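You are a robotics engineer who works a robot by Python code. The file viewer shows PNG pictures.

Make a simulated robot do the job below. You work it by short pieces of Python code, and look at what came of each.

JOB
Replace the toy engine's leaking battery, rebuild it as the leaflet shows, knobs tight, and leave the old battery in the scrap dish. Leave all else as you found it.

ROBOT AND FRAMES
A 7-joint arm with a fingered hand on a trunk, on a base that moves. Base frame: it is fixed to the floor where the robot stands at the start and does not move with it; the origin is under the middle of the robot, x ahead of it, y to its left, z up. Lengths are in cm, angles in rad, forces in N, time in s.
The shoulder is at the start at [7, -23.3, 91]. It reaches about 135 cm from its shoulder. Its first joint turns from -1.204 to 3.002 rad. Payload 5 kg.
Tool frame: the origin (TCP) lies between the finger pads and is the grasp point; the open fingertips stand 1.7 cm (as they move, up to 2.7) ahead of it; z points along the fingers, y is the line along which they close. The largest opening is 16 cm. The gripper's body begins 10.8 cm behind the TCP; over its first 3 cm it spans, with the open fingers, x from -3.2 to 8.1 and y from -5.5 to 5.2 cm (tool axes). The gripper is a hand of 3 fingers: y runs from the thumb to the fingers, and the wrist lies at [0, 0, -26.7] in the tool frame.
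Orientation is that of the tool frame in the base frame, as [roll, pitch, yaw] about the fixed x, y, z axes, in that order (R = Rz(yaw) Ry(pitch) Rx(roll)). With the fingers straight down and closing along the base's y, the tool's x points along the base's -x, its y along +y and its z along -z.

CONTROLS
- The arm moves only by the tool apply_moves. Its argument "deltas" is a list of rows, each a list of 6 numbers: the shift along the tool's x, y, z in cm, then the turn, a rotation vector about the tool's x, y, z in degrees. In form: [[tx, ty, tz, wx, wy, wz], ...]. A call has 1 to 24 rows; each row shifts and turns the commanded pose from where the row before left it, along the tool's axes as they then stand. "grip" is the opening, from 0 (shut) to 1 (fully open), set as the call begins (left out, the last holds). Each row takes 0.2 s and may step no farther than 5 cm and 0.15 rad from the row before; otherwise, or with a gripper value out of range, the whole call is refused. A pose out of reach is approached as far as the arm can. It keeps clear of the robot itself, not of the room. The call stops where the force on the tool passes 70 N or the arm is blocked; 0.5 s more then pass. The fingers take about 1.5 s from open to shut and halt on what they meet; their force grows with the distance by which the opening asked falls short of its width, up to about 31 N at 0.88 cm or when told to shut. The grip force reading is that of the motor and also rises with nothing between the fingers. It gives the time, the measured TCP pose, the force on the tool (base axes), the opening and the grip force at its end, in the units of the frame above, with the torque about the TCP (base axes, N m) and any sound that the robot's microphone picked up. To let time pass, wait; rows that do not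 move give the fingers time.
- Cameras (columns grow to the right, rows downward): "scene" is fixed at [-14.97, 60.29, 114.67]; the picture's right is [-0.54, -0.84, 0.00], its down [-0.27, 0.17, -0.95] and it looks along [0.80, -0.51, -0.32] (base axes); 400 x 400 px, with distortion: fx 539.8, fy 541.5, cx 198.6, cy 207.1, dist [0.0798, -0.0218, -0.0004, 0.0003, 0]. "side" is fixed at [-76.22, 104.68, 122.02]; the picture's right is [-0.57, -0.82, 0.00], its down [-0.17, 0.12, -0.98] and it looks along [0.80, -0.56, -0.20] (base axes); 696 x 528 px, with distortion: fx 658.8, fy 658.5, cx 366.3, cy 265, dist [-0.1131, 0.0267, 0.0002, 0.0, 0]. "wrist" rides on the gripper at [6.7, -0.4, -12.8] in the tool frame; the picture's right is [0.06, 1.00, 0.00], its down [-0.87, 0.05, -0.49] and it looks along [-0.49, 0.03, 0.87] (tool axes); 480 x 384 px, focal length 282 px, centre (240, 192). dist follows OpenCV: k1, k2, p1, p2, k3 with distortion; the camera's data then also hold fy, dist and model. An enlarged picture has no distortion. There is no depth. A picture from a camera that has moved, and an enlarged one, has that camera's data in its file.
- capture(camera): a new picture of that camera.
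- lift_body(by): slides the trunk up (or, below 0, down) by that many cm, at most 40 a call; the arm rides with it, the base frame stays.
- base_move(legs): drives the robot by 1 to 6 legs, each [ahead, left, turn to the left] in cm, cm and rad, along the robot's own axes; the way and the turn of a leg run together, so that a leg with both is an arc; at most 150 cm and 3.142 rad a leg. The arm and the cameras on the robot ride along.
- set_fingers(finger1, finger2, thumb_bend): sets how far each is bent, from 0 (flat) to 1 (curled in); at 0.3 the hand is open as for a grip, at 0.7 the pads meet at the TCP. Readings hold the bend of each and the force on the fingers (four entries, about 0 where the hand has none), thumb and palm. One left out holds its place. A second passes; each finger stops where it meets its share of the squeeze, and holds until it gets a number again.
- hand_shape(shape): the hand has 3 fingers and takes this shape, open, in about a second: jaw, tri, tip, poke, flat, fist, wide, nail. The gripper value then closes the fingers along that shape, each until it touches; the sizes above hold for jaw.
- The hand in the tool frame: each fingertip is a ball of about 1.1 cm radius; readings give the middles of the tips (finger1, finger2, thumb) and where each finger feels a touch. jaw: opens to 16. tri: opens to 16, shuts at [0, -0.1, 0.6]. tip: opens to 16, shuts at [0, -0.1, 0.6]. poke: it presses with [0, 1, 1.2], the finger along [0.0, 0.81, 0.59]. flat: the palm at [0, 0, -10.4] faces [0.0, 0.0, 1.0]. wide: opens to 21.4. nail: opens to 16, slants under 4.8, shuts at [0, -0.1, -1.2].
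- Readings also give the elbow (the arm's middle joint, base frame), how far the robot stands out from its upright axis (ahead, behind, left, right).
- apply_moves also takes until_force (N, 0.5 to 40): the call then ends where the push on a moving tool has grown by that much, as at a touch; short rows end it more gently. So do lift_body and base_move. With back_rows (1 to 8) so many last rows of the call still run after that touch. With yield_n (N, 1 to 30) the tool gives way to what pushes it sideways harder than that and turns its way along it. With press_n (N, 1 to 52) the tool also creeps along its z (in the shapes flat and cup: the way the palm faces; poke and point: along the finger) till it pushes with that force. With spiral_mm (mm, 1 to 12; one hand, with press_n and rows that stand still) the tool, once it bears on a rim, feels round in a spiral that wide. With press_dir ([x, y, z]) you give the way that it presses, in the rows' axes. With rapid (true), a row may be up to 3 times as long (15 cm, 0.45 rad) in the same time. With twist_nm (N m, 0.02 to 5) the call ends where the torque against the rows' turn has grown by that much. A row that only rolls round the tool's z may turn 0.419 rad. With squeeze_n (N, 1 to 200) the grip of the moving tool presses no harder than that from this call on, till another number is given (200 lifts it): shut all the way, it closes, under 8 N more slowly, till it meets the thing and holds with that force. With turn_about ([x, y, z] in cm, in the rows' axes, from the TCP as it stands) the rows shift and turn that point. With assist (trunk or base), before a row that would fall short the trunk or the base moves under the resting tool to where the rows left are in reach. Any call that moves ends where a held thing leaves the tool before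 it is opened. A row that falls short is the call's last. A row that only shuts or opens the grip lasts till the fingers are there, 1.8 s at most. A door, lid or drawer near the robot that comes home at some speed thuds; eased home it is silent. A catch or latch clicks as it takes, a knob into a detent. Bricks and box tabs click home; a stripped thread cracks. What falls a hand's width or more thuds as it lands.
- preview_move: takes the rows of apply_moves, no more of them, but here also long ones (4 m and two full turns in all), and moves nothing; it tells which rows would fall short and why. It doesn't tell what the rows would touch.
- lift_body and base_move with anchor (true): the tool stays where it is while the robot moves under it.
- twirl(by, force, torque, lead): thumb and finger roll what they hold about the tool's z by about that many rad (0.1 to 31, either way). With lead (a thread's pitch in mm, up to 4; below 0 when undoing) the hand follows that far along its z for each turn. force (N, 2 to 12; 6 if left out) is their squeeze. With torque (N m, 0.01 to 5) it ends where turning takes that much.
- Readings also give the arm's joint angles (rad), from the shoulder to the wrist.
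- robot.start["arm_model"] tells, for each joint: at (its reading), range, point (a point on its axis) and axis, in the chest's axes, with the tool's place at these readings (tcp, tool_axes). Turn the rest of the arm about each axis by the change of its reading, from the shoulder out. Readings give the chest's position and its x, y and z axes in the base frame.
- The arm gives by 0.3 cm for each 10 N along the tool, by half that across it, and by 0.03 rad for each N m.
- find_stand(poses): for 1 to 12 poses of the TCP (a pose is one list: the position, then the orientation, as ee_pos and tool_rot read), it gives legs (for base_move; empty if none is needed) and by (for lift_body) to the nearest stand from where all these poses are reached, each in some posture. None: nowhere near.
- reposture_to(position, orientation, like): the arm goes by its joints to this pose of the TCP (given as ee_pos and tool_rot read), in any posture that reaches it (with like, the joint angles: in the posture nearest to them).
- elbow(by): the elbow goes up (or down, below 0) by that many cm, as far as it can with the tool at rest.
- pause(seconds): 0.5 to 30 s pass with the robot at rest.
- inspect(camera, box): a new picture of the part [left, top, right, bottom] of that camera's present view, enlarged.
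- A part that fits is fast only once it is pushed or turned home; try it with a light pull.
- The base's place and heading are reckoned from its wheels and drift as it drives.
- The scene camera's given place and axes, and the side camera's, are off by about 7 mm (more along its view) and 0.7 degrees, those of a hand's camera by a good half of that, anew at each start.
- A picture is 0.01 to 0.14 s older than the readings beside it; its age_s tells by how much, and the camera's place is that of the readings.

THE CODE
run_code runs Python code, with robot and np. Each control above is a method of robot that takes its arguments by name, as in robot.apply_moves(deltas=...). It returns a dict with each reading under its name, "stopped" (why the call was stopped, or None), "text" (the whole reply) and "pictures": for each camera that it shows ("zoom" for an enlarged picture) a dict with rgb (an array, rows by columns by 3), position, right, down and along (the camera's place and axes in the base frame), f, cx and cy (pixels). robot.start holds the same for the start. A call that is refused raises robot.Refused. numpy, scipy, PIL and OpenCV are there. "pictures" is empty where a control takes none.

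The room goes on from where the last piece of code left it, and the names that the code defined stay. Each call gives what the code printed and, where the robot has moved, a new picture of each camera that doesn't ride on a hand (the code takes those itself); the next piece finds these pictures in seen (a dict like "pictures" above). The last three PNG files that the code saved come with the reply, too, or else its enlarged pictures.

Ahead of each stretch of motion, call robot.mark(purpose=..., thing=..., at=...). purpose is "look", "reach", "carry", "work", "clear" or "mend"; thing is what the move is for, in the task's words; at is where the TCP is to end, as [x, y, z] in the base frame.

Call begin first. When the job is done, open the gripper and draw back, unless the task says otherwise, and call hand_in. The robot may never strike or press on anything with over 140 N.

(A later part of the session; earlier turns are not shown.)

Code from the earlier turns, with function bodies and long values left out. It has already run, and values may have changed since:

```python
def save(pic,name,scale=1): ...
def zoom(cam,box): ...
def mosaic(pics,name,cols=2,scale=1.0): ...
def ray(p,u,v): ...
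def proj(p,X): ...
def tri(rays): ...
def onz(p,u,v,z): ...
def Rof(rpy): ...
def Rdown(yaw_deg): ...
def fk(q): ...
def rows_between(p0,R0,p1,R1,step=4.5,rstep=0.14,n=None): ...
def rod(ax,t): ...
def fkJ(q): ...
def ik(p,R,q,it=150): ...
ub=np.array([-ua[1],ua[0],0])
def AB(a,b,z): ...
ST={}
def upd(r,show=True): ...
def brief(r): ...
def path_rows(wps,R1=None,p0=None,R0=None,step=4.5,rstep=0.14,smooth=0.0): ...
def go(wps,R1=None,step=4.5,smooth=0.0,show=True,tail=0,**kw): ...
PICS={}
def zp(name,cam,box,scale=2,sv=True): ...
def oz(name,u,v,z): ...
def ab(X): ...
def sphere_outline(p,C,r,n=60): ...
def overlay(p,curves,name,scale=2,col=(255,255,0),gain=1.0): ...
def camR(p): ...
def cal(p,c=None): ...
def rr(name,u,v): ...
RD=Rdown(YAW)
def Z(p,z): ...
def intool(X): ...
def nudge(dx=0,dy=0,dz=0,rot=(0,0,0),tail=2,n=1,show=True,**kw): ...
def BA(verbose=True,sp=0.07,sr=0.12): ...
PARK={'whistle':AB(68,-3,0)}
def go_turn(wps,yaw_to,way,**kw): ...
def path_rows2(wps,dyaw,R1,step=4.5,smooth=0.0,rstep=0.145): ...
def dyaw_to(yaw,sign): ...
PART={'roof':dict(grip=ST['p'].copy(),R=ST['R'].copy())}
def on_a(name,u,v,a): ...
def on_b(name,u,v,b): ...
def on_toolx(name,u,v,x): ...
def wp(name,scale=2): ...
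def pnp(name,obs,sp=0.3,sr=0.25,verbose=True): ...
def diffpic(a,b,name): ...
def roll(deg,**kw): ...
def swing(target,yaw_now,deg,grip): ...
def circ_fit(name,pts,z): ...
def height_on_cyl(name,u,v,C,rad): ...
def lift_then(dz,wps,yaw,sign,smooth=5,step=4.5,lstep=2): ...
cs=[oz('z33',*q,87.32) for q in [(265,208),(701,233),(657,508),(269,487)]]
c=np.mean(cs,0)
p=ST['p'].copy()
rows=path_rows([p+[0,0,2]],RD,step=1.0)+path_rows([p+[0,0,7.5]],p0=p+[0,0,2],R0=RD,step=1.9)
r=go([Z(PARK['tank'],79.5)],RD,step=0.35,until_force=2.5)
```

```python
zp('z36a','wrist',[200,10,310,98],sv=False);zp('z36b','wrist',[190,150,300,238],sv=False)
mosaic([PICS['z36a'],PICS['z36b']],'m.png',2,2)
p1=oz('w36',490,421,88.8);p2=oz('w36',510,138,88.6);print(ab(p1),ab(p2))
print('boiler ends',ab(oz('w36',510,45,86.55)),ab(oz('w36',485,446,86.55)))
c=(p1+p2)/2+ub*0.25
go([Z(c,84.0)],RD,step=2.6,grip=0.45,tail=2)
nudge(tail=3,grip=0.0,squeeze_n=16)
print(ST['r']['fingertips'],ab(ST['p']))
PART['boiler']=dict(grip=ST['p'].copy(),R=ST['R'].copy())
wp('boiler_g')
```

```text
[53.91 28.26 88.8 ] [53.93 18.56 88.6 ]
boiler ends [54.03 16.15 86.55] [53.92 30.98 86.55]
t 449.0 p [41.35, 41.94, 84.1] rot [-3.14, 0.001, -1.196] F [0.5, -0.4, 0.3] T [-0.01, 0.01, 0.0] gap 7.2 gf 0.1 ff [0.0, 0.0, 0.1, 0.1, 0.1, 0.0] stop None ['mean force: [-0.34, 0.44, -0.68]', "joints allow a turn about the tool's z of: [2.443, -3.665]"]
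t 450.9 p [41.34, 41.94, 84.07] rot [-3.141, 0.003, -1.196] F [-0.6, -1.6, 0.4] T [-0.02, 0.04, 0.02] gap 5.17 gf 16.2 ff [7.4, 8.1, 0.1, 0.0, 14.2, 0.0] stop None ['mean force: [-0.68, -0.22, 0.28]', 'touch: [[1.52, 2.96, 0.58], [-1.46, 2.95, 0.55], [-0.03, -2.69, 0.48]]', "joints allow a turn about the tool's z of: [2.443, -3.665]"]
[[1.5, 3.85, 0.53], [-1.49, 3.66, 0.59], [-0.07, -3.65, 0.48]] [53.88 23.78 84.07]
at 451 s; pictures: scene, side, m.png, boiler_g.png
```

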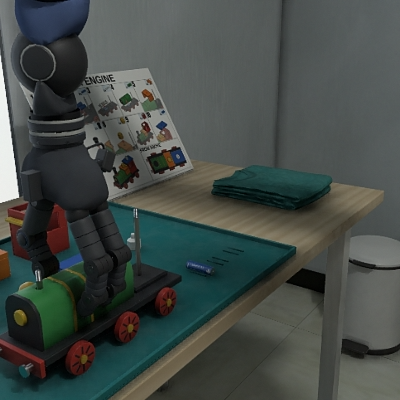

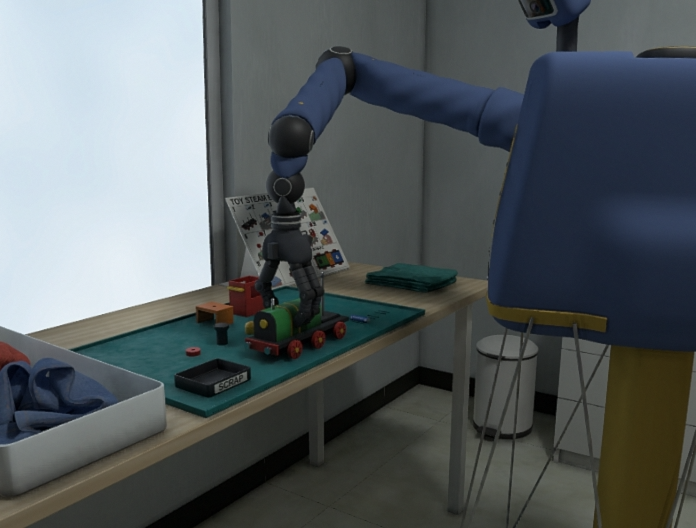

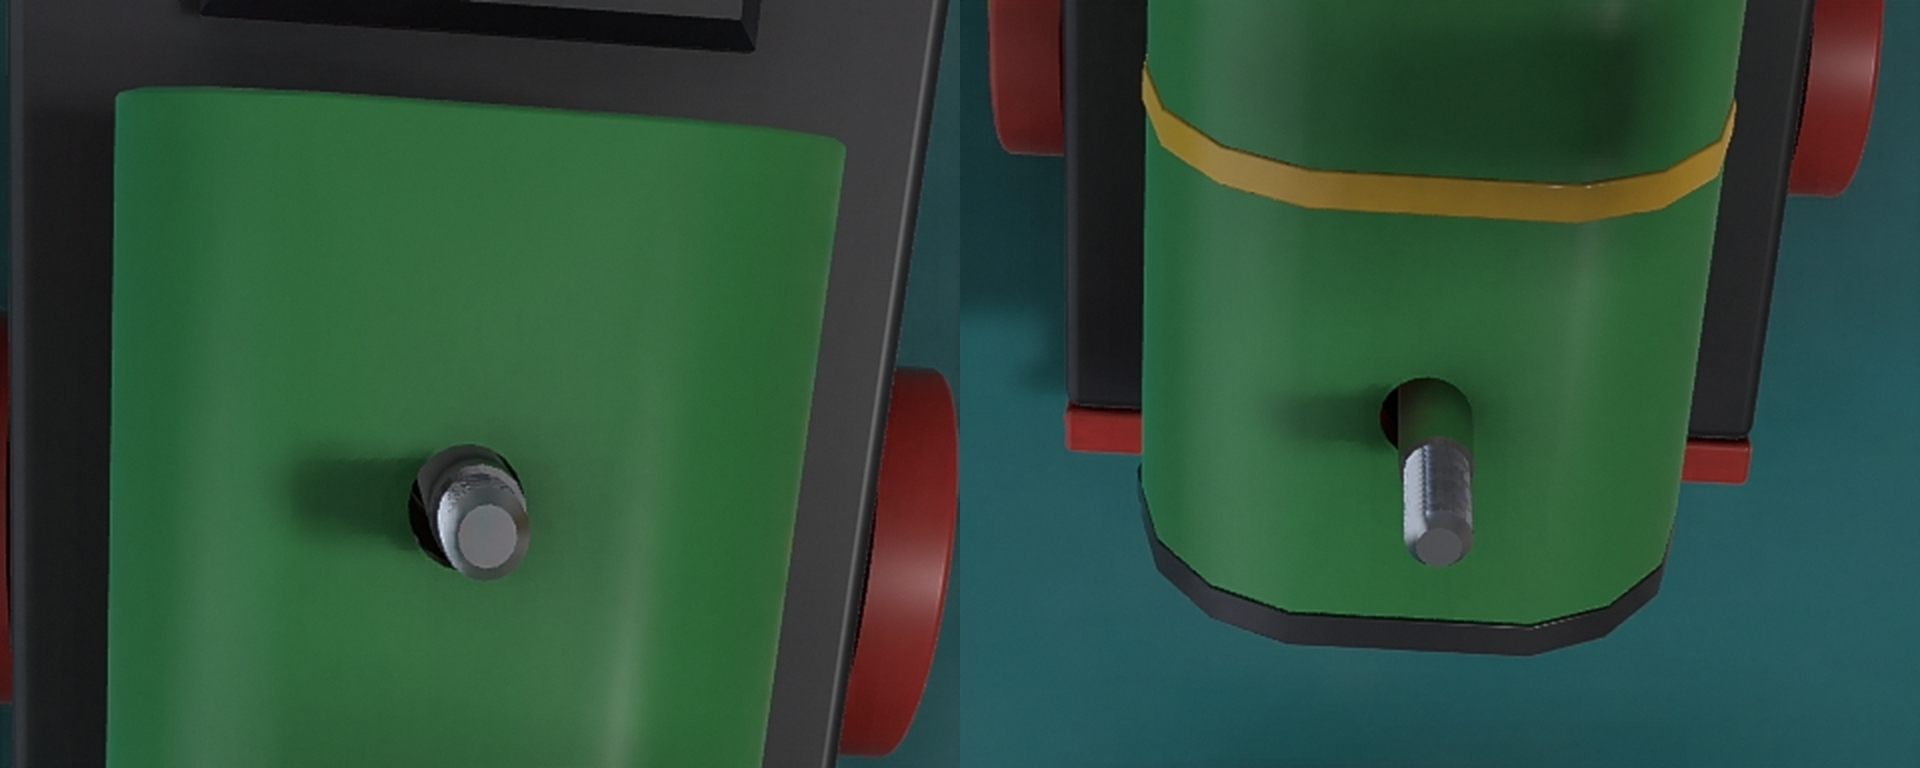

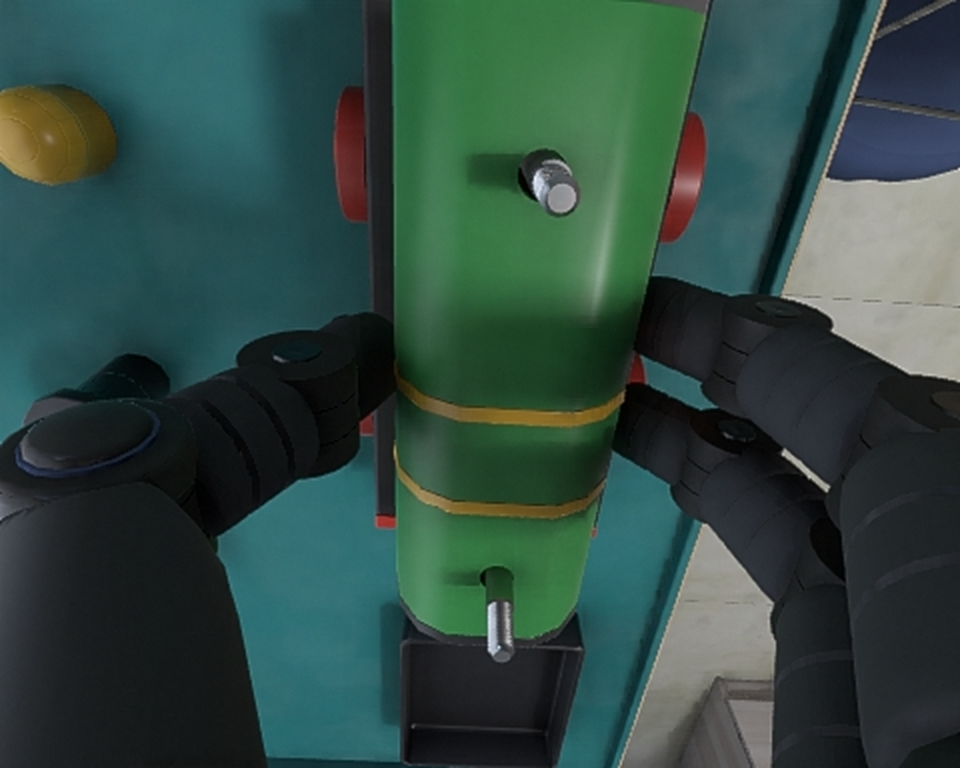

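```python
PARK['boiler']=AB(80.5,33.5,0)
robot.mark(purpose='carry',thing='boiler',at=list(Z(PARK['boiler'],80.1)))
rows=[[0,0.08,-0.8,0,0,0],[0,0,-1.0,0,0,0],[0,0,-1.2,0,0,0],[0,0,-1.6,0,0,0]]+[[0,0,-2.0,0,0,0]]*3
upd(robot.apply_moves(deltas=rows+[[0]*6]))
wp('boiler_up');zp('s37','scene',[0,190,190,380])
print(robot.preview_move(deltas=path_rows([Z(AB(66,27,0),95),Z(PARK['boiler'],91),Z(PARK['boiler'],80)],RD,smooth=6))['text'])
```

```text
t 452.9 p [41.27, 41.78, 94.82] rot [-3.14, 0.003, -1.196] F [-0.7, -0.1, -0.6] T [-0.03, 0.02, -0.02] gap 5.19 gf 16.1 ff [7.4, 7.7, 0.0, 0.0, 15.0, 0.0] stop None ['touch: [[1.48, 2.94, 0.61], [-1.54, 2.9, 0.63], [0.0, -2.85, 0.48]]', "joints allow a turn about the tool's z of: [2.443, -3.665]"]
every row is in reach
fingertips at the last pose, as now bent (base frame): [[59.5, 58.1, 79.4], [58.5, 60.9, 79.4], [65.9, 62.3, 79.5]]
at 453 s; pictures: scene, side, boiler_up.png, s37.png
```

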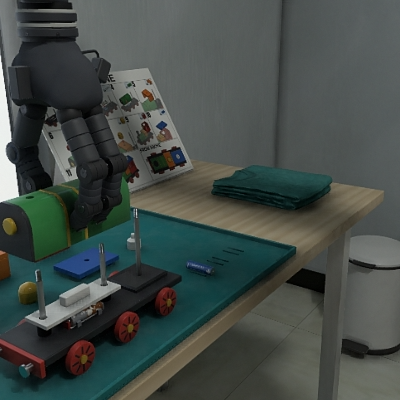

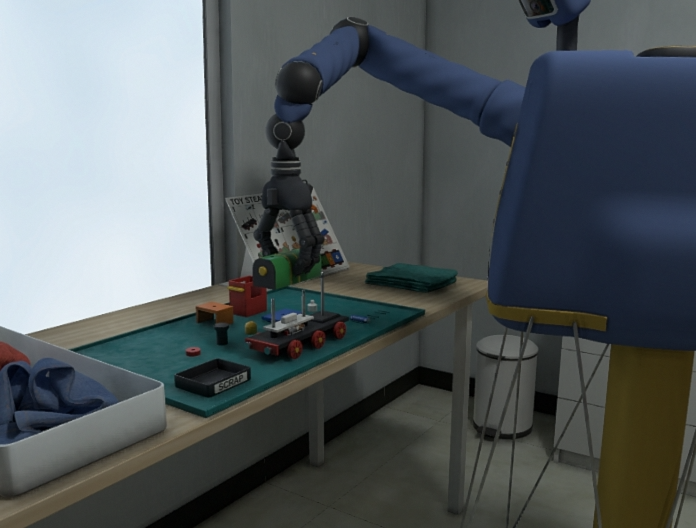

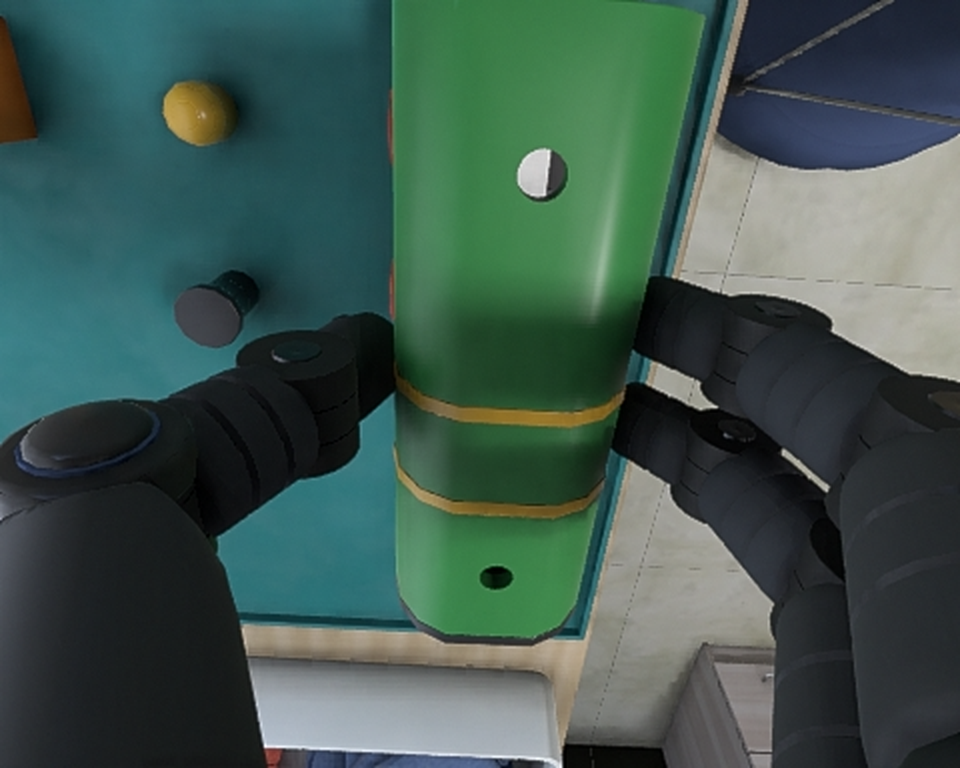

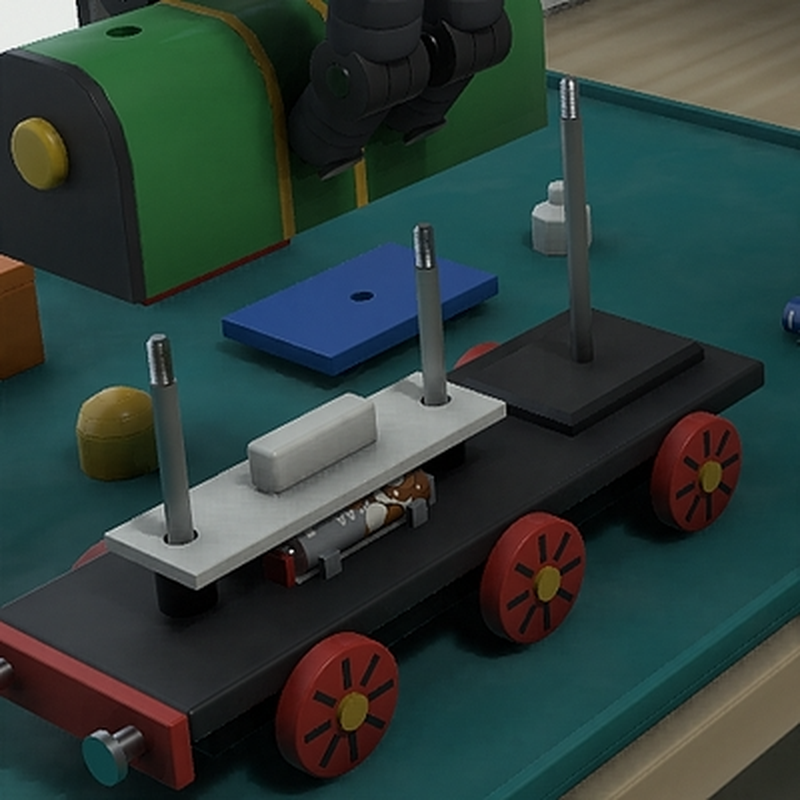

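```python
go([Z(AB(66,27,0),95),Z(PARK['boiler'],91),Z(PARK['boiler'],81.6)],RD,smooth=6,step=3.8,tail=1)
r=go([Z(PARK['boiler'],79.4)],RD,step=0.35,until_force=2.5)
assert r['stopped'] and 79.6<ST['p'][2]<80.6
PART['boiler']['park']=ST['p'].copy()
robot.mark(purpose='clear',thing='boiler',at=list(Z(ST['p'],90)))
nudge(tail=2,grip=0.45,show=False)
wp('boiler_p',0)
robot.mark(purpose='reach',thing='battery cover',at=list(AB(53.85,23.45,84.7)))
go([Z(ST['p'],90),AB(68,28,95),AB(53.85,23.45,92.5)],RD,smooth=5,step=3.8,grip=0.2,tail=3)
wp('w38');zp('z38','wrist',[150,30,370,206]);zp('s38','scene',[20,265,130,375])
```

```text
t 455.5 p [62.34, 60.95, 81.84] rot [-3.14, 0.001, -1.196] F [0.3, -0.4, -0.1] T [-0.01, -0.01, 0.01] gap 5.19 gf 16.1 ff [7.4, 7.8, 0.0, 0.1, 15.0, 0.0] stop None ['touch: [[1.52, 2.86, 0.6], [-1.53, 2.89, 0.56], [0.02, -2.75, 0.52]]', "joints allow a turn about the tool's z of: [3.142, -3.316]"]
t 457.5 p [62.48, 60.9, 79.99] rot [-3.141, 0.003, -1.196] F [-0.2, 1.7, -1.4] T [0.01, 0.0, -0.02] gap 5.22 gf 15.9 ff [7.4, 7.9, 0.0, 0.0, 15.5, 0.0] stop stopped in row 7: the force on the tool changed by as much as was asked; the commanded pose now lies on the row's line, as far along as the tool got ['touch: [[1.42, 2.85, 0.57], [-1.5, 2.86, 0.57], [-0.08, -2.81, 0.49]]', "joints allow a turn about the tool's z of: [3.142, -3.316]", "stopped in row 7: the force on the tool changed by as much as was asked; the commanded pose now lies on the row's line, as far along as the tool got"]
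t 462.3 p [41.56, 41.74, 93.0] rot [-3.14, -0.007, -1.205] F [0.8, 0.0, 0.1] T [-0.03, -0.01, -0.01] gap 3.04 gf 0.0 ff [0.1, 0.1, 0.1, 0.0, 0.0, 0.0] stop None ['mean force: [-0.22, -0.2, -0.13]', "joints allow a turn about the tool's z of: [2.443, -3.665]"]
at 462 s; pictures: scene, side, w38.png, z38.png, s38.png
```

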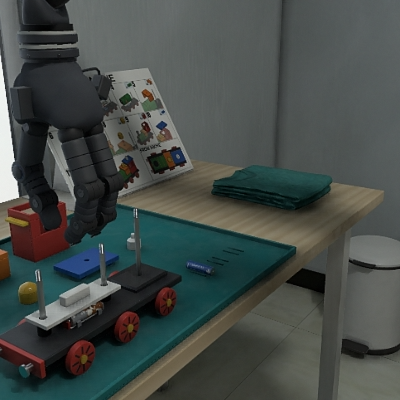

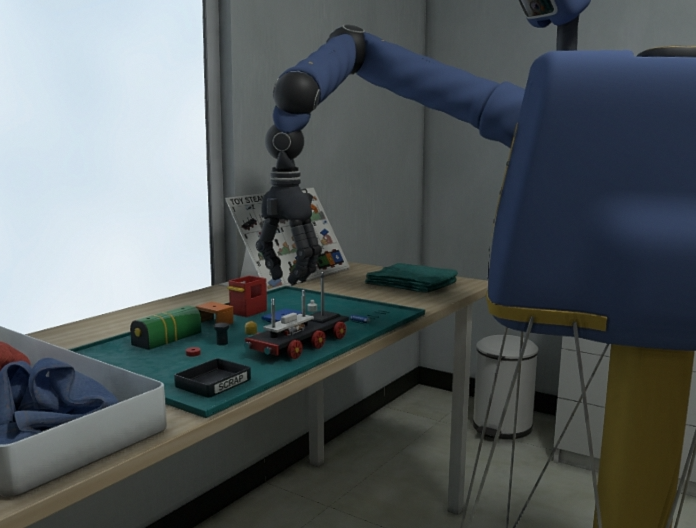

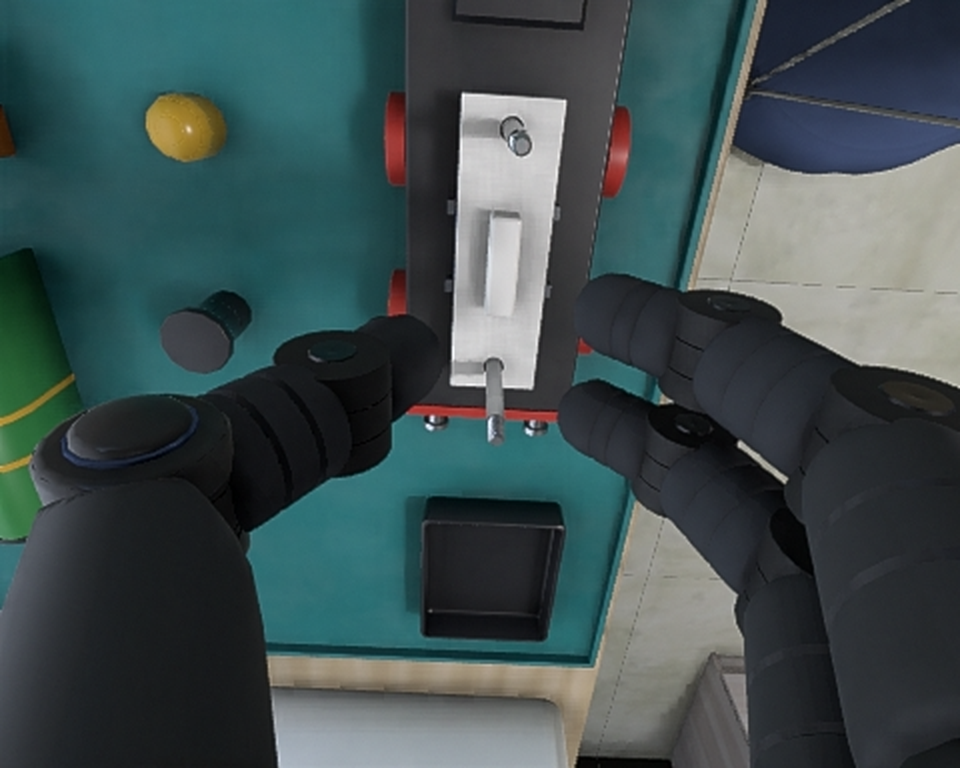

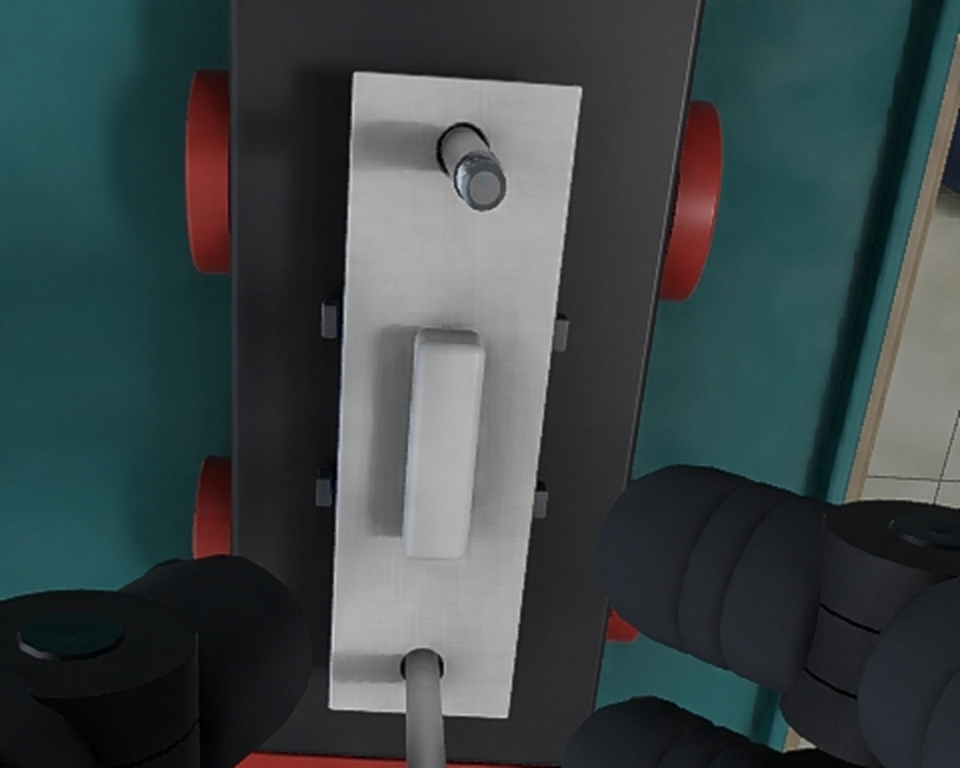

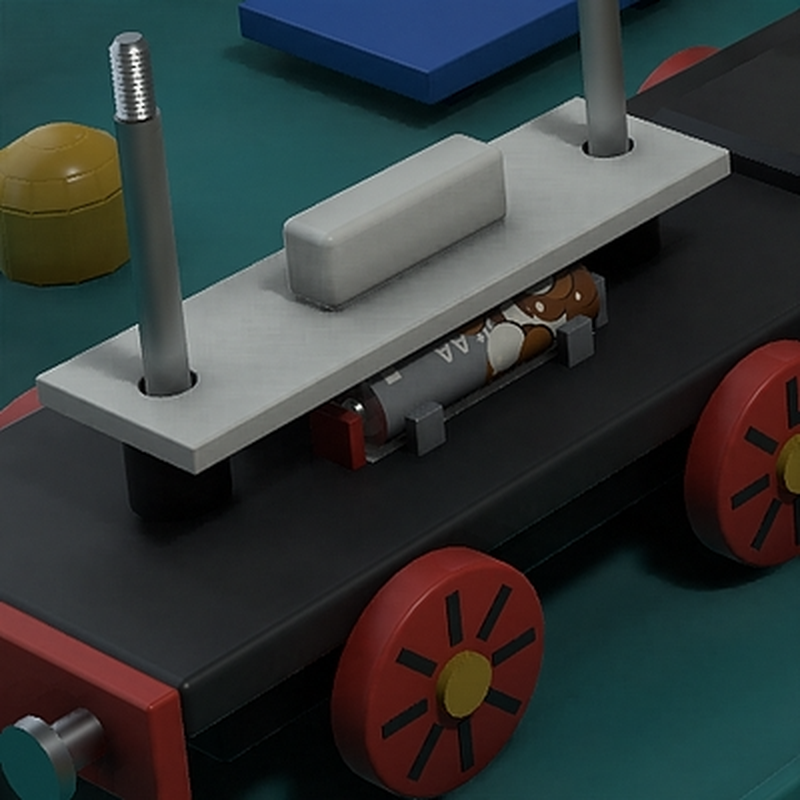

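```python
for k,a,b in [('rear far',(355,73),(575,98)),('rear near',(582,87),(729,150)),('front near',(508,717),(194,448)),('front far',(330,709),(37,377)),('hole2',(463,150),(608,147)),('hole1',(422,666),(168,384)),
   ('handle top front',(436,552),(308,225)),('handle top rear',(451,347),(478,140)),('tip1',None,(127,38))]:
    if a is None:X,e=tri([rr('w38',496,436),rr('s38',*b)])
    else:X,e=tri([rr('z38',*a),rr('s38',*b)])
    print(k,ab(X),np.round(e,2),intool(X))
print('tip2',ab(oz('z38',484,188,88.6)))
```

```text
rear far [55.66 17.65 82.8 ] [0.11 0.11] [ 5.77 -1.7  10.25]
rear near [51.91 17.64 82.81] [0.12 0.12] [ 5.82  2.05 10.23]
front near [51.94 29.51 82.82] [0.11 0.11] [-6.05  2.15 10.14]
front far [55.68 29.52 82.83] [0.12 0.12] [-6.1  -1.59 10.13]
hole2 [53.79 18.71 82.79] [0.1 0.1] [ 4.73  0.17 10.24]
hole1 [53.83 28.44 82.78] [0.1 0.1] [-5.    0.25 10.18]
handle top front [53.82 25.38 84.23] [0.08 0.08] [-1.93  0.22  8.76]
handle top rear [53.82 21.67 84.18] [0.11 0.11] [1.78 0.18 8.83]
tip1 [53.92 28.33 88.72] [0.04 0.04] [-4.85  0.15  4.25]
tip2 [53.88 18.8  88.6 ]
at 462 s; pictures: none, as the robot has not moved
```

```python
rows=[[-0.1,0.2,2.6,0,0,0],[0,0,2.4,0,0,0],[0,0,1.8,0,0,0],[0,0,1.0,0,0,0],[0,0,0.55,0,0,0]]
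upd(robot.apply_moves(deltas=rows+[[0]*6]*2,grip=0.16))
print(ab(ST['p']))
zp('s39','scene',[20,255,130,365])
nudge(tail=3,grip=0.0,squeeze_n=9)
print(ST['r']['fingertips'],ab(ST['p']))
PART['cover']=dict(grip=ST['p'].copy(),R=ST['R'].copy())
wp('cover_g');zp('s40','scene',[20,255,130,365])
```

```text
t 463.8 p [41.33, 41.69, 84.45] rot [3.137, -0.006, -1.206] F [-0.4, 0.9, 0.3] T [-0.02, -0.01, 0.01] gap 2.7 gf 0.0 ff [0.0, 0.1, 0.0, 0.0, 0.0, 0.1] stop None ['mean force: [0.12, -0.34, -0.19]', "joints allow a turn about the tool's z of: [2.443, -3.665]"]
[53.77 23.55 84.45]
t 465.6 p [41.31, 41.7, 84.47] rot [3.137, -0.006, -1.204] F [-0.8, -0.9, -0.1] T [-0.01, 0.0, 0.01] gap 1.37 gf 8.9 ff [4.4, 4.5, 0.1, 0.1, 8.6, 0.0] stop None ['mean force: [-0.53, -0.09, 0.36]', 'touch: [[1.51, 1.72, 1.79], [-1.69, 1.75, 1.84], [-0.06, -1.83, 1.75]]', "joints allow a turn about the tool's z of: [2.443, -3.665]"]
[[1.47, 2.03, 0.74], [-1.44, 2.02, 0.69], [0.0, -1.72, 0.51]] [53.76 23.56 84.47]
at 466 s; pictures: scene, side, s39.png, cover_g.png, s40.png
```

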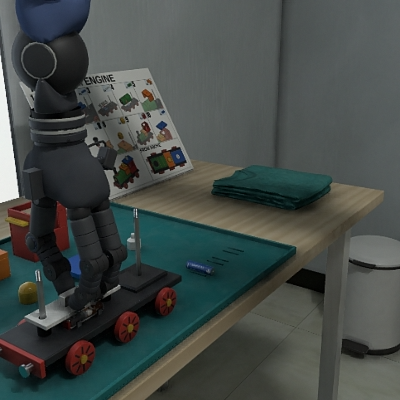

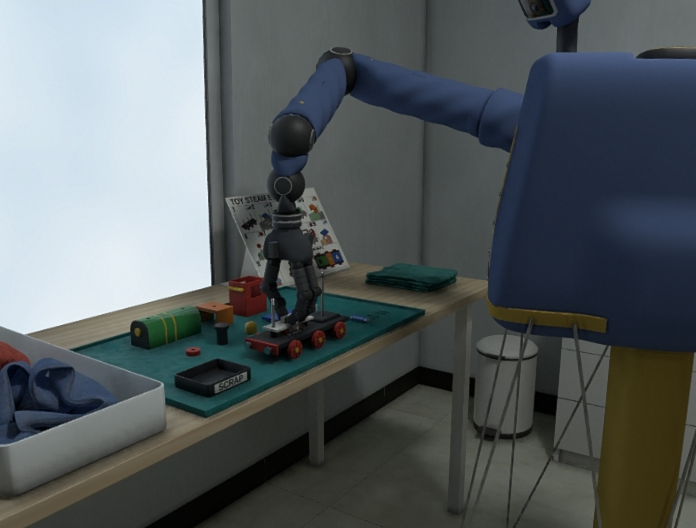

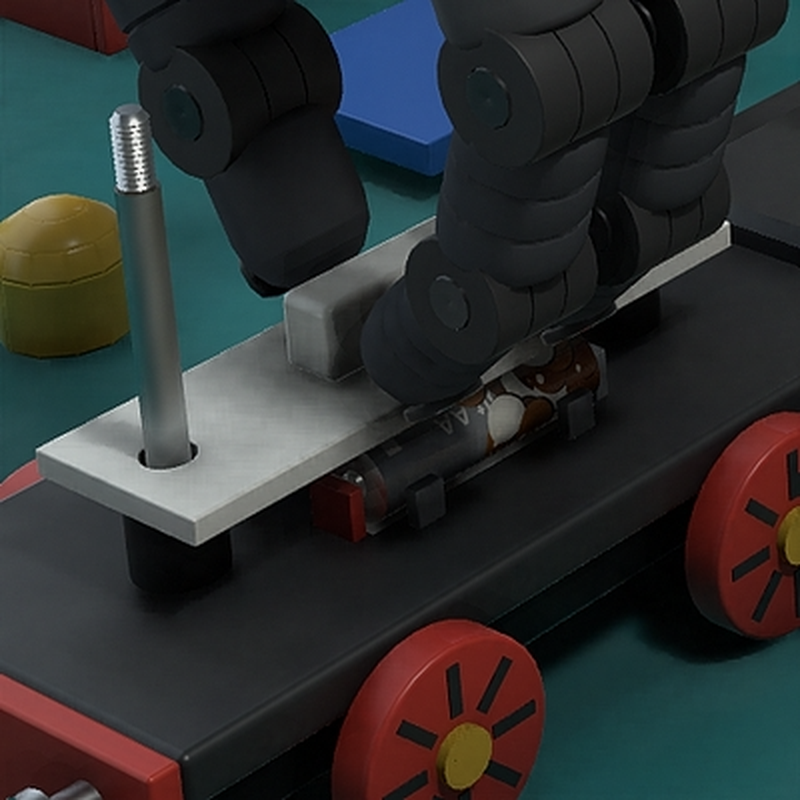

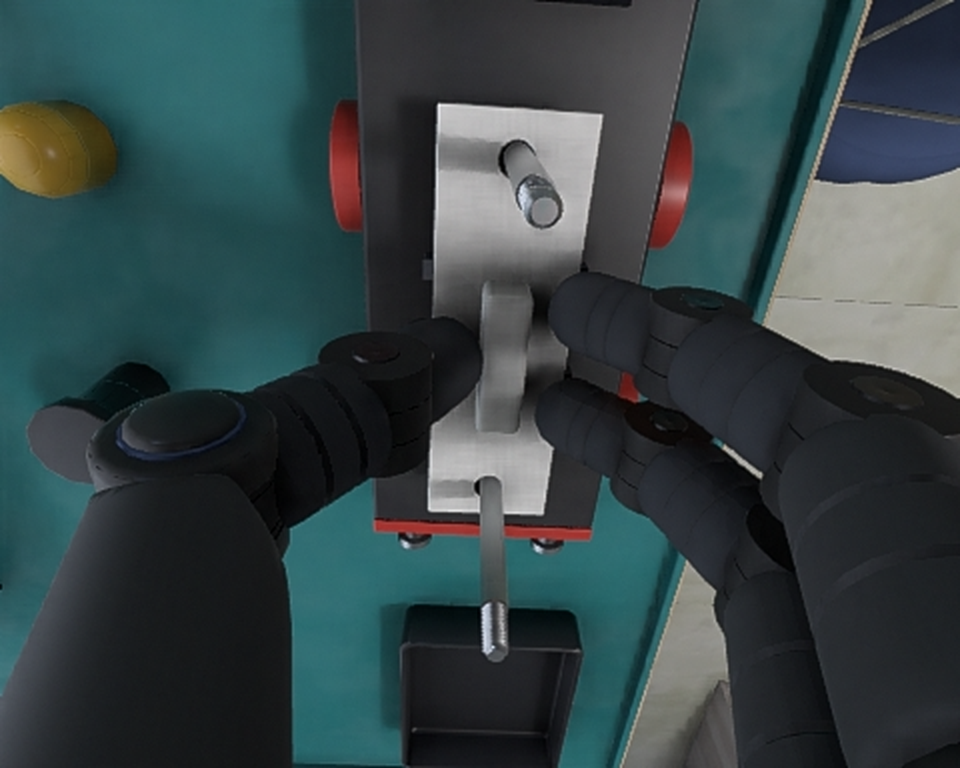

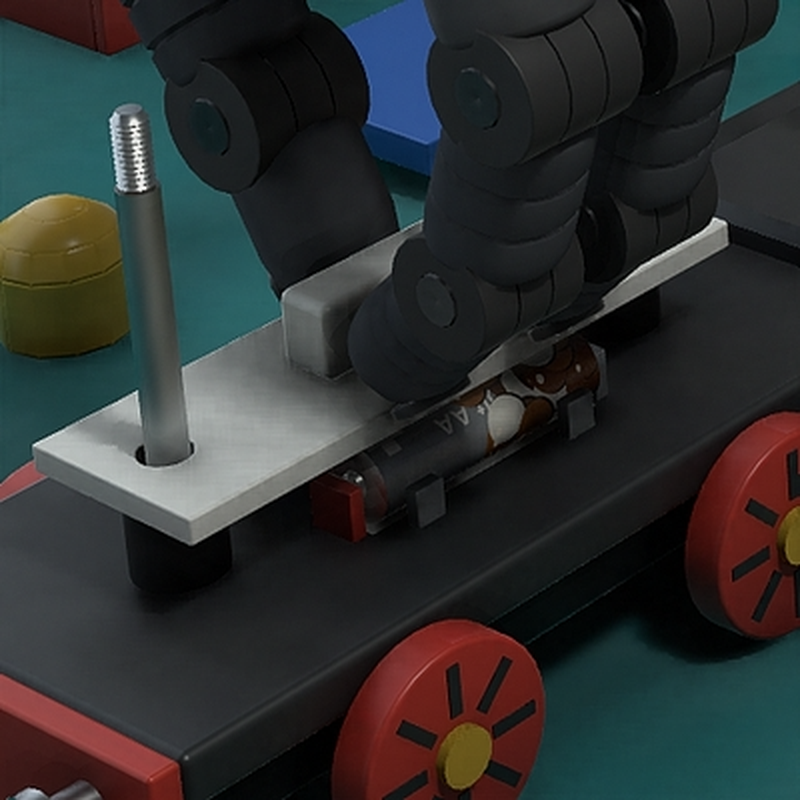

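```python
robot.mark(purpose='mend',thing='battery cover',at=list(ST['p']+[0,0,0.25]))
upd(robot.apply_moves(deltas=[[0,0,0,0,0,0],[0,0,0,0,0,0],[0,0.08,-0.25,0,0,0],[0]*6],grip=0.13))
nudge(tail=3,grip=0.0,squeeze_n=9)
print(ST['r']['fingertips'],ab(ST['p']))
PART['cover']=dict(grip=ST['p'].copy(),R=ST['R'].copy())
wp('cover_g');zp('s40','scene',[20,255,130,365])
```

```text
t 467.0 p [41.22, 41.72, 84.64] rot [3.139, -0.006, -1.206] F [0.0, -0.3, 0.0] T [0.01, -0.03, -0.01] gap 2.11 gf 0.0 ff [0.0, 0.0, 0.0, 0.0, 0.1, 0.1] stop None ["joints allow a turn about the tool's z of: [2.443, -3.665]"]
t 468.4 p [41.23, 41.71, 84.61] rot [3.137, -0.006, -1.206] F [-1.1, 0.2, 0.6] T [0.01, 0.02, -0.02] gap 0.71 gf 9.4 ff [3.9, 4.0, 0.0, 0.0, 7.8, 0.0] stop None ['mean force: [-0.18, 0.01, 0.26]', 'touch: [[1.52, 0.4, 0.65], [-1.5, 0.45, 0.6], [-0.04, -0.67, 0.58]]', "joints allow a turn about the tool's z of: [2.443, -3.665]"]
[[1.43, 1.29, 0.65], [-1.47, 1.39, 0.67], [-0.05, -1.61, 0.47]] [53.69 23.6  84.61]
at 468 s; pictures: scene, side, cover_g.png, s40.png
```

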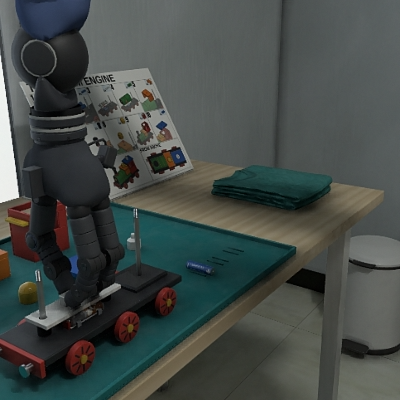

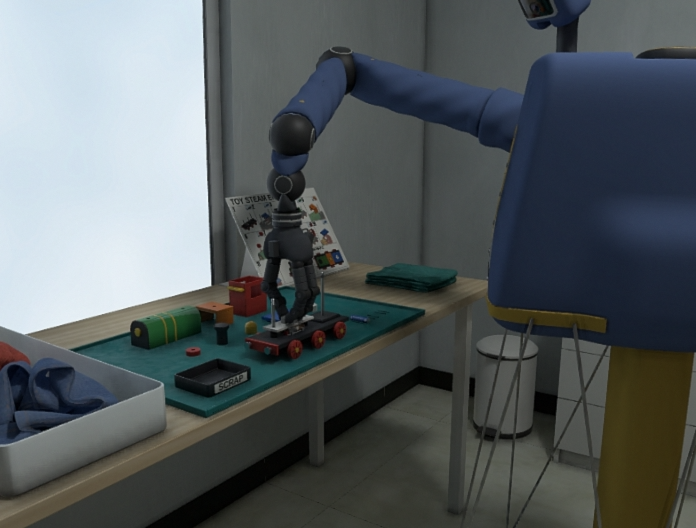

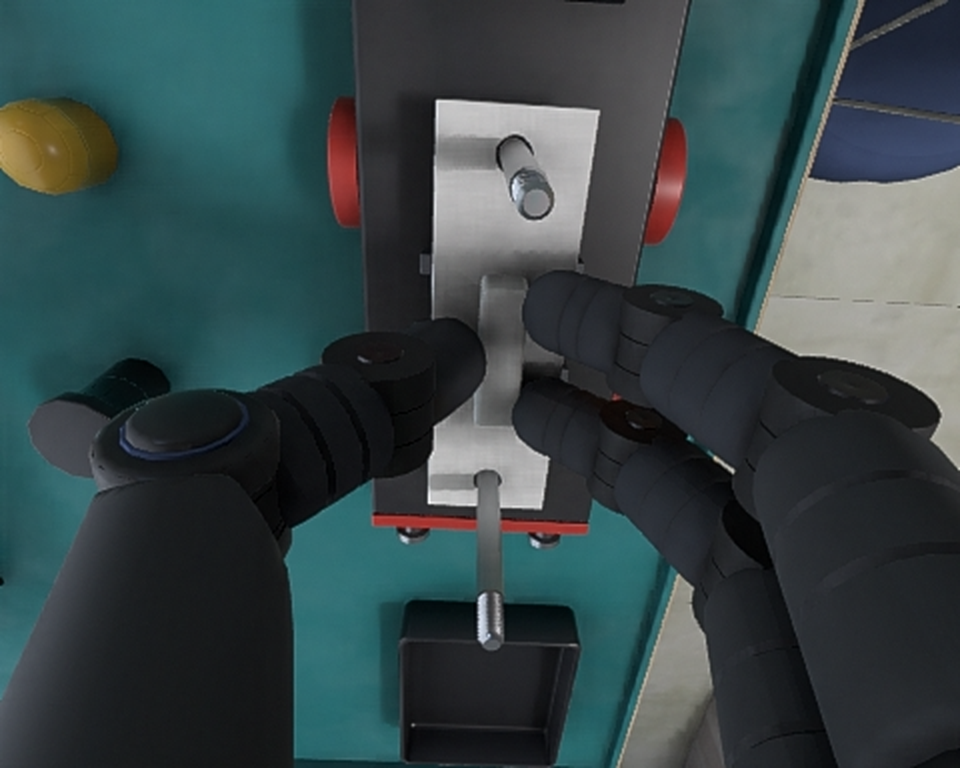

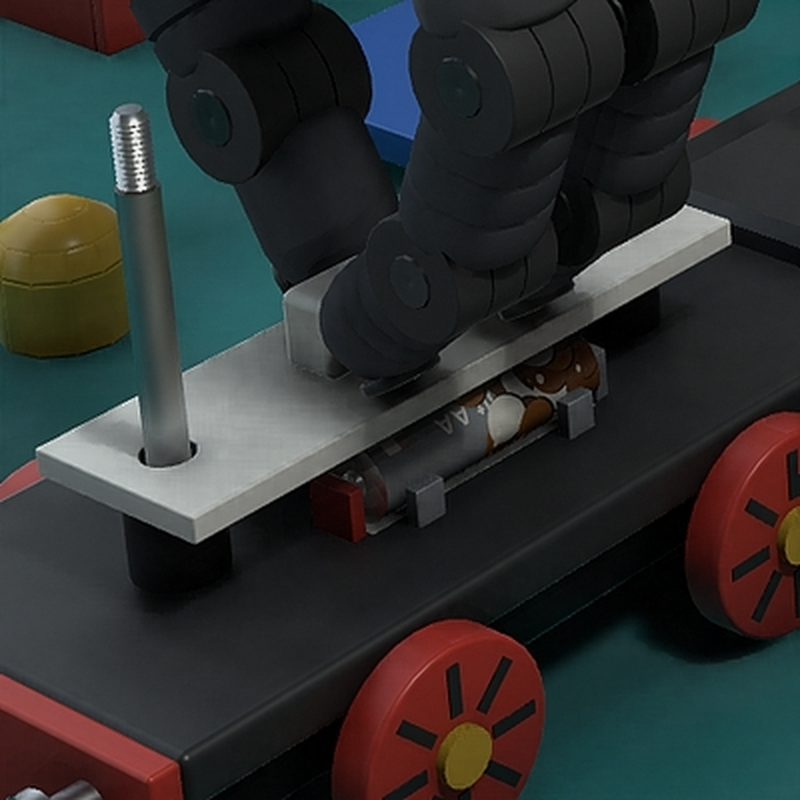

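```python
PARK['cover']=AB(68,48,0)
robot.mark(purpose='carry',thing='battery cover',at=list(Z(PARK['cover'],79.1)))
p=ST['p'].copy()
r=go([p+[0,0,8.0]],ST['R'],step=0.8,until_force=4)
print(ST['r']['fingertips'],ab(ST['p']))
wp('cover_up');zp('s41','scene',[20,215,170,365])
print(robot.preview_move(deltas=path_rows([Z(AB(62,34,0),93),Z(PARK['cover'],89),Z(PARK['cover'],79)],RD,smooth=6))['text'])
```

```text
t 472.1 p [41.29, 41.71, 92.45] rot [3.139, -0.006, -1.206] F [-0.4, 0.2, -0.8] T [-0.02, 0.04, 0.03] gap 0.72 gf 9.4 ff [4.0, 3.9, 0.0, 0.0, 8.1, 0.0] stop None ['touch: [[1.49, 0.51, 0.72], [-1.47, 0.44, 0.54], [0.02, -0.71, 0.71]]', "joints allow a turn about the tool's z of: [2.443, -3.665]"]
[[1.43, 1.29, 0.65], [-1.49, 1.36, 0.72], [-0.05, -1.61, 0.47]] [53.74 23.58 92.45]
every row is in reach
fingertips at the last pose, as now bent (base frame): [[44.7, 67.7, 78.5], [43.6, 70.5, 78.5], [46.9, 70.2, 78.7]]
at 472 s; pictures: scene, side, cover_up.png, s41.png
```

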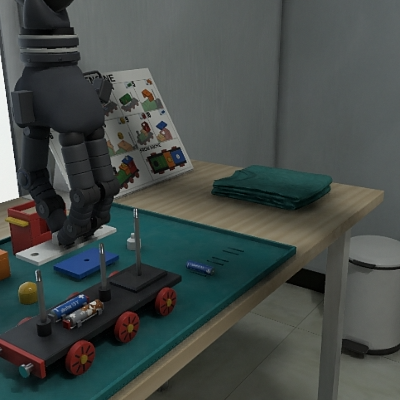

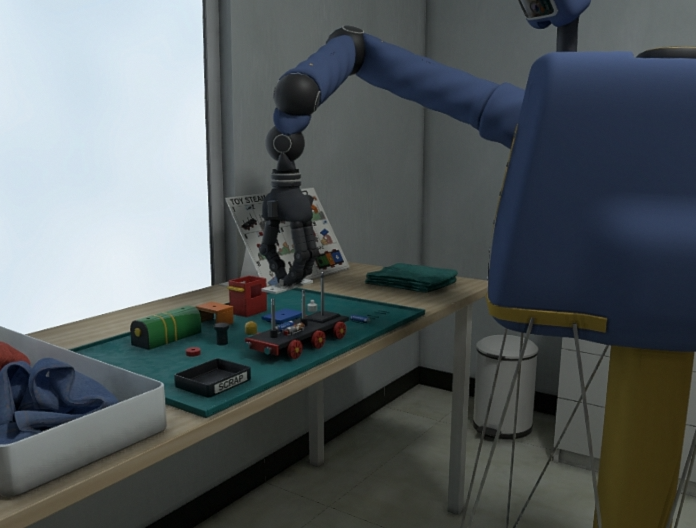

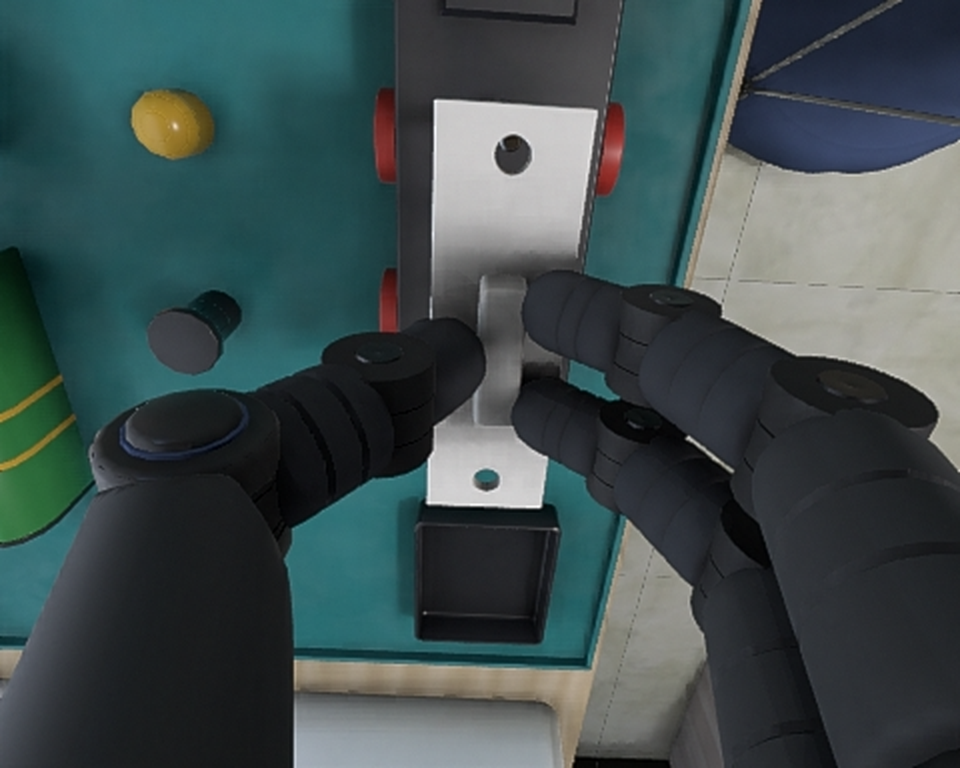

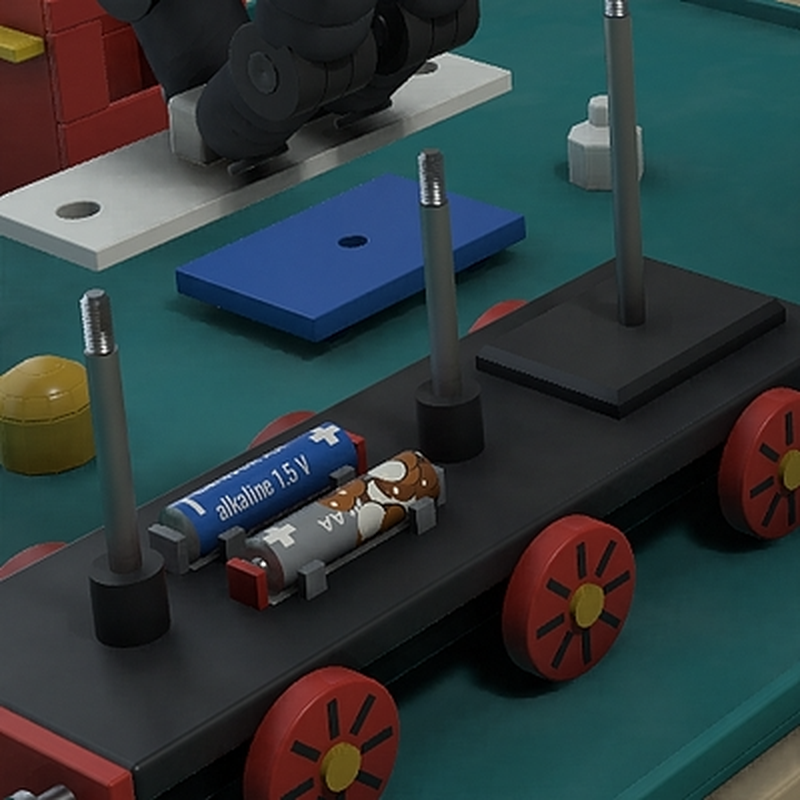

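```python
go([Z(AB(62,34,0),93),Z(PARK['cover'],88),Z(PARK['cover'],80.4)],RD,smooth=6,step=3.4,tail=1)
r=go([Z(PARK['cover'],78.4)],RD,step=0.3,until_force=2.0)
assert r['stopped'] and 78.6<ST['p'][2]<79.4
PART['cover']['park']=ST['p'].copy()
robot.mark(purpose='clear',thing='battery cover',at=list(Z(ST['p'],90)))
nudge(tail=2,grip=0.15,show=False)
wp('cover_p')
go([Z(ST['p'],88),AB(61,35,94.5)],RD,smooth=4,step=3.6)
robot.mark(purpose='reach',thing='leaking battery',at=list(AB(52.7,23.5,82)))
upd(robot.hand_shape(shape='nail'),False)
go([AB(52.7,23.5,92.5)],RD,step=2.5,grip=0.16,tail=5)
print(ST['r']['text'])
wp('w42');zp('z42','wrist',[190,70,330,182])
```

```text
t 475.4 p [45.38, 69.59, 80.55] rot [-3.141, -0.002, -1.196] F [-0.3, 0.3, -0.6] T [-0.01, -0.01, -0.02] gap 0.72 gf 9.1 ff [4.0, 4.0, 0.1, 0.0, 8.0, 0.0] stop None ['touch: [[1.47, 0.5, 0.7], [-1.5, 0.55, 0.59], [0.02, -0.76, 0.57]]', "joints allow a turn about the tool's z of: [2.967, -3.491]"]
t 477.4 p [45.29, 69.71, 79.06] rot [-3.141, -0.002, -1.204] F [0.3, 0.1, 0.1] T [0.03, 0.01, -0.01] gap 0.72 gf 9.4 ff [4.2, 4.0, 0.0, 0.0, 8.5, 0.0] stop stopped in row 7: the force on the tool changed by as much as was asked; the commanded pose now lies on the row's line, as far along as the tool got ['touch: [[1.4, 0.54, 0.74], [-1.54, 0.46, 0.69], [0.07, -0.74, 0.54]]', "joints allow a turn about the tool's z of: [2.967, -3.491]", "stopped in row 7: the force on the tool changed by as much as was asked; the commanded pose now lies on the row's line, as far along as the tool got"]
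t 480.9 p [43.96, 54.79, 94.31] rot [-3.141, 0.001, -1.195] F [1.4, -0.3, 0.8] T [-0.01, 0.01, 0.01] gap 2.26 gf 0.1 ff [0.1, 0.0, 0.0, 0.1, 0.1, 0.0] stop None ["joints allow a turn about the tool's z of: [2.618, -3.665]"]
t 485.1 p [40.34, 41.52, 92.67] rot [-3.139, 0.004, -1.201] F [0.1, -0.2, -0.7] T [-0.01, -0.03, -0.02] gap 2.59 gf 0.1 ff [0.0, 0.0, 0.0, 0.1, 0.0, 0.0] stop None ['mean force: [-0.13, -0.22, 0.11]', "joints allow a turn about the tool's z of: [2.443, -3.665]"]
t: 485.1
ee_pos: [40.34, 41.52, 92.67]
tool_rot: [-3.139, 0.004, -1.201]
ft_force: [0.1, -0.2, -0.7]
mean force: [-0.13, -0.22, 0.11]
wrist_torque: [-0.01, -0.03, -0.02]
finger_gap: 2.59
grip_force: 0.1
shape: nail
bend: [0.69, 0.69, 0.54]
finger forces: [0.0, 0.0, 0.0, 0.1, 0.0, 0.0]
fingertips: [[1.45, 2.31, -1.18], [-1.47, 2.28, -1.2], [0.02, -2.48, -1.24]]
joint angles: [1.972, 0.218, -1.843, 2.08, -1.223, 0.248, 0.56]
elbow: [66.11, 9.51, 141.99]
joints allow a turn about the tool's z of: [2.443, -3.665]
trunk travel left (down, up): [-60.0, 34.0]
robot x, y, heading: [-0.09, 0.32, 0.645]
stands out: [67.7, 28.0, 28.0, 40.9]
chest position: [0.57, 0.18, 120.9]
chest axes: [[0.7994, 0.6007, -0.0045], [-0.6007, 0.7994, 0.0019], [0.0047, 0.0012, 1.0]]
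at 485 s; pictures: scene, side, cover_p.png, w42.png, z42.png
```

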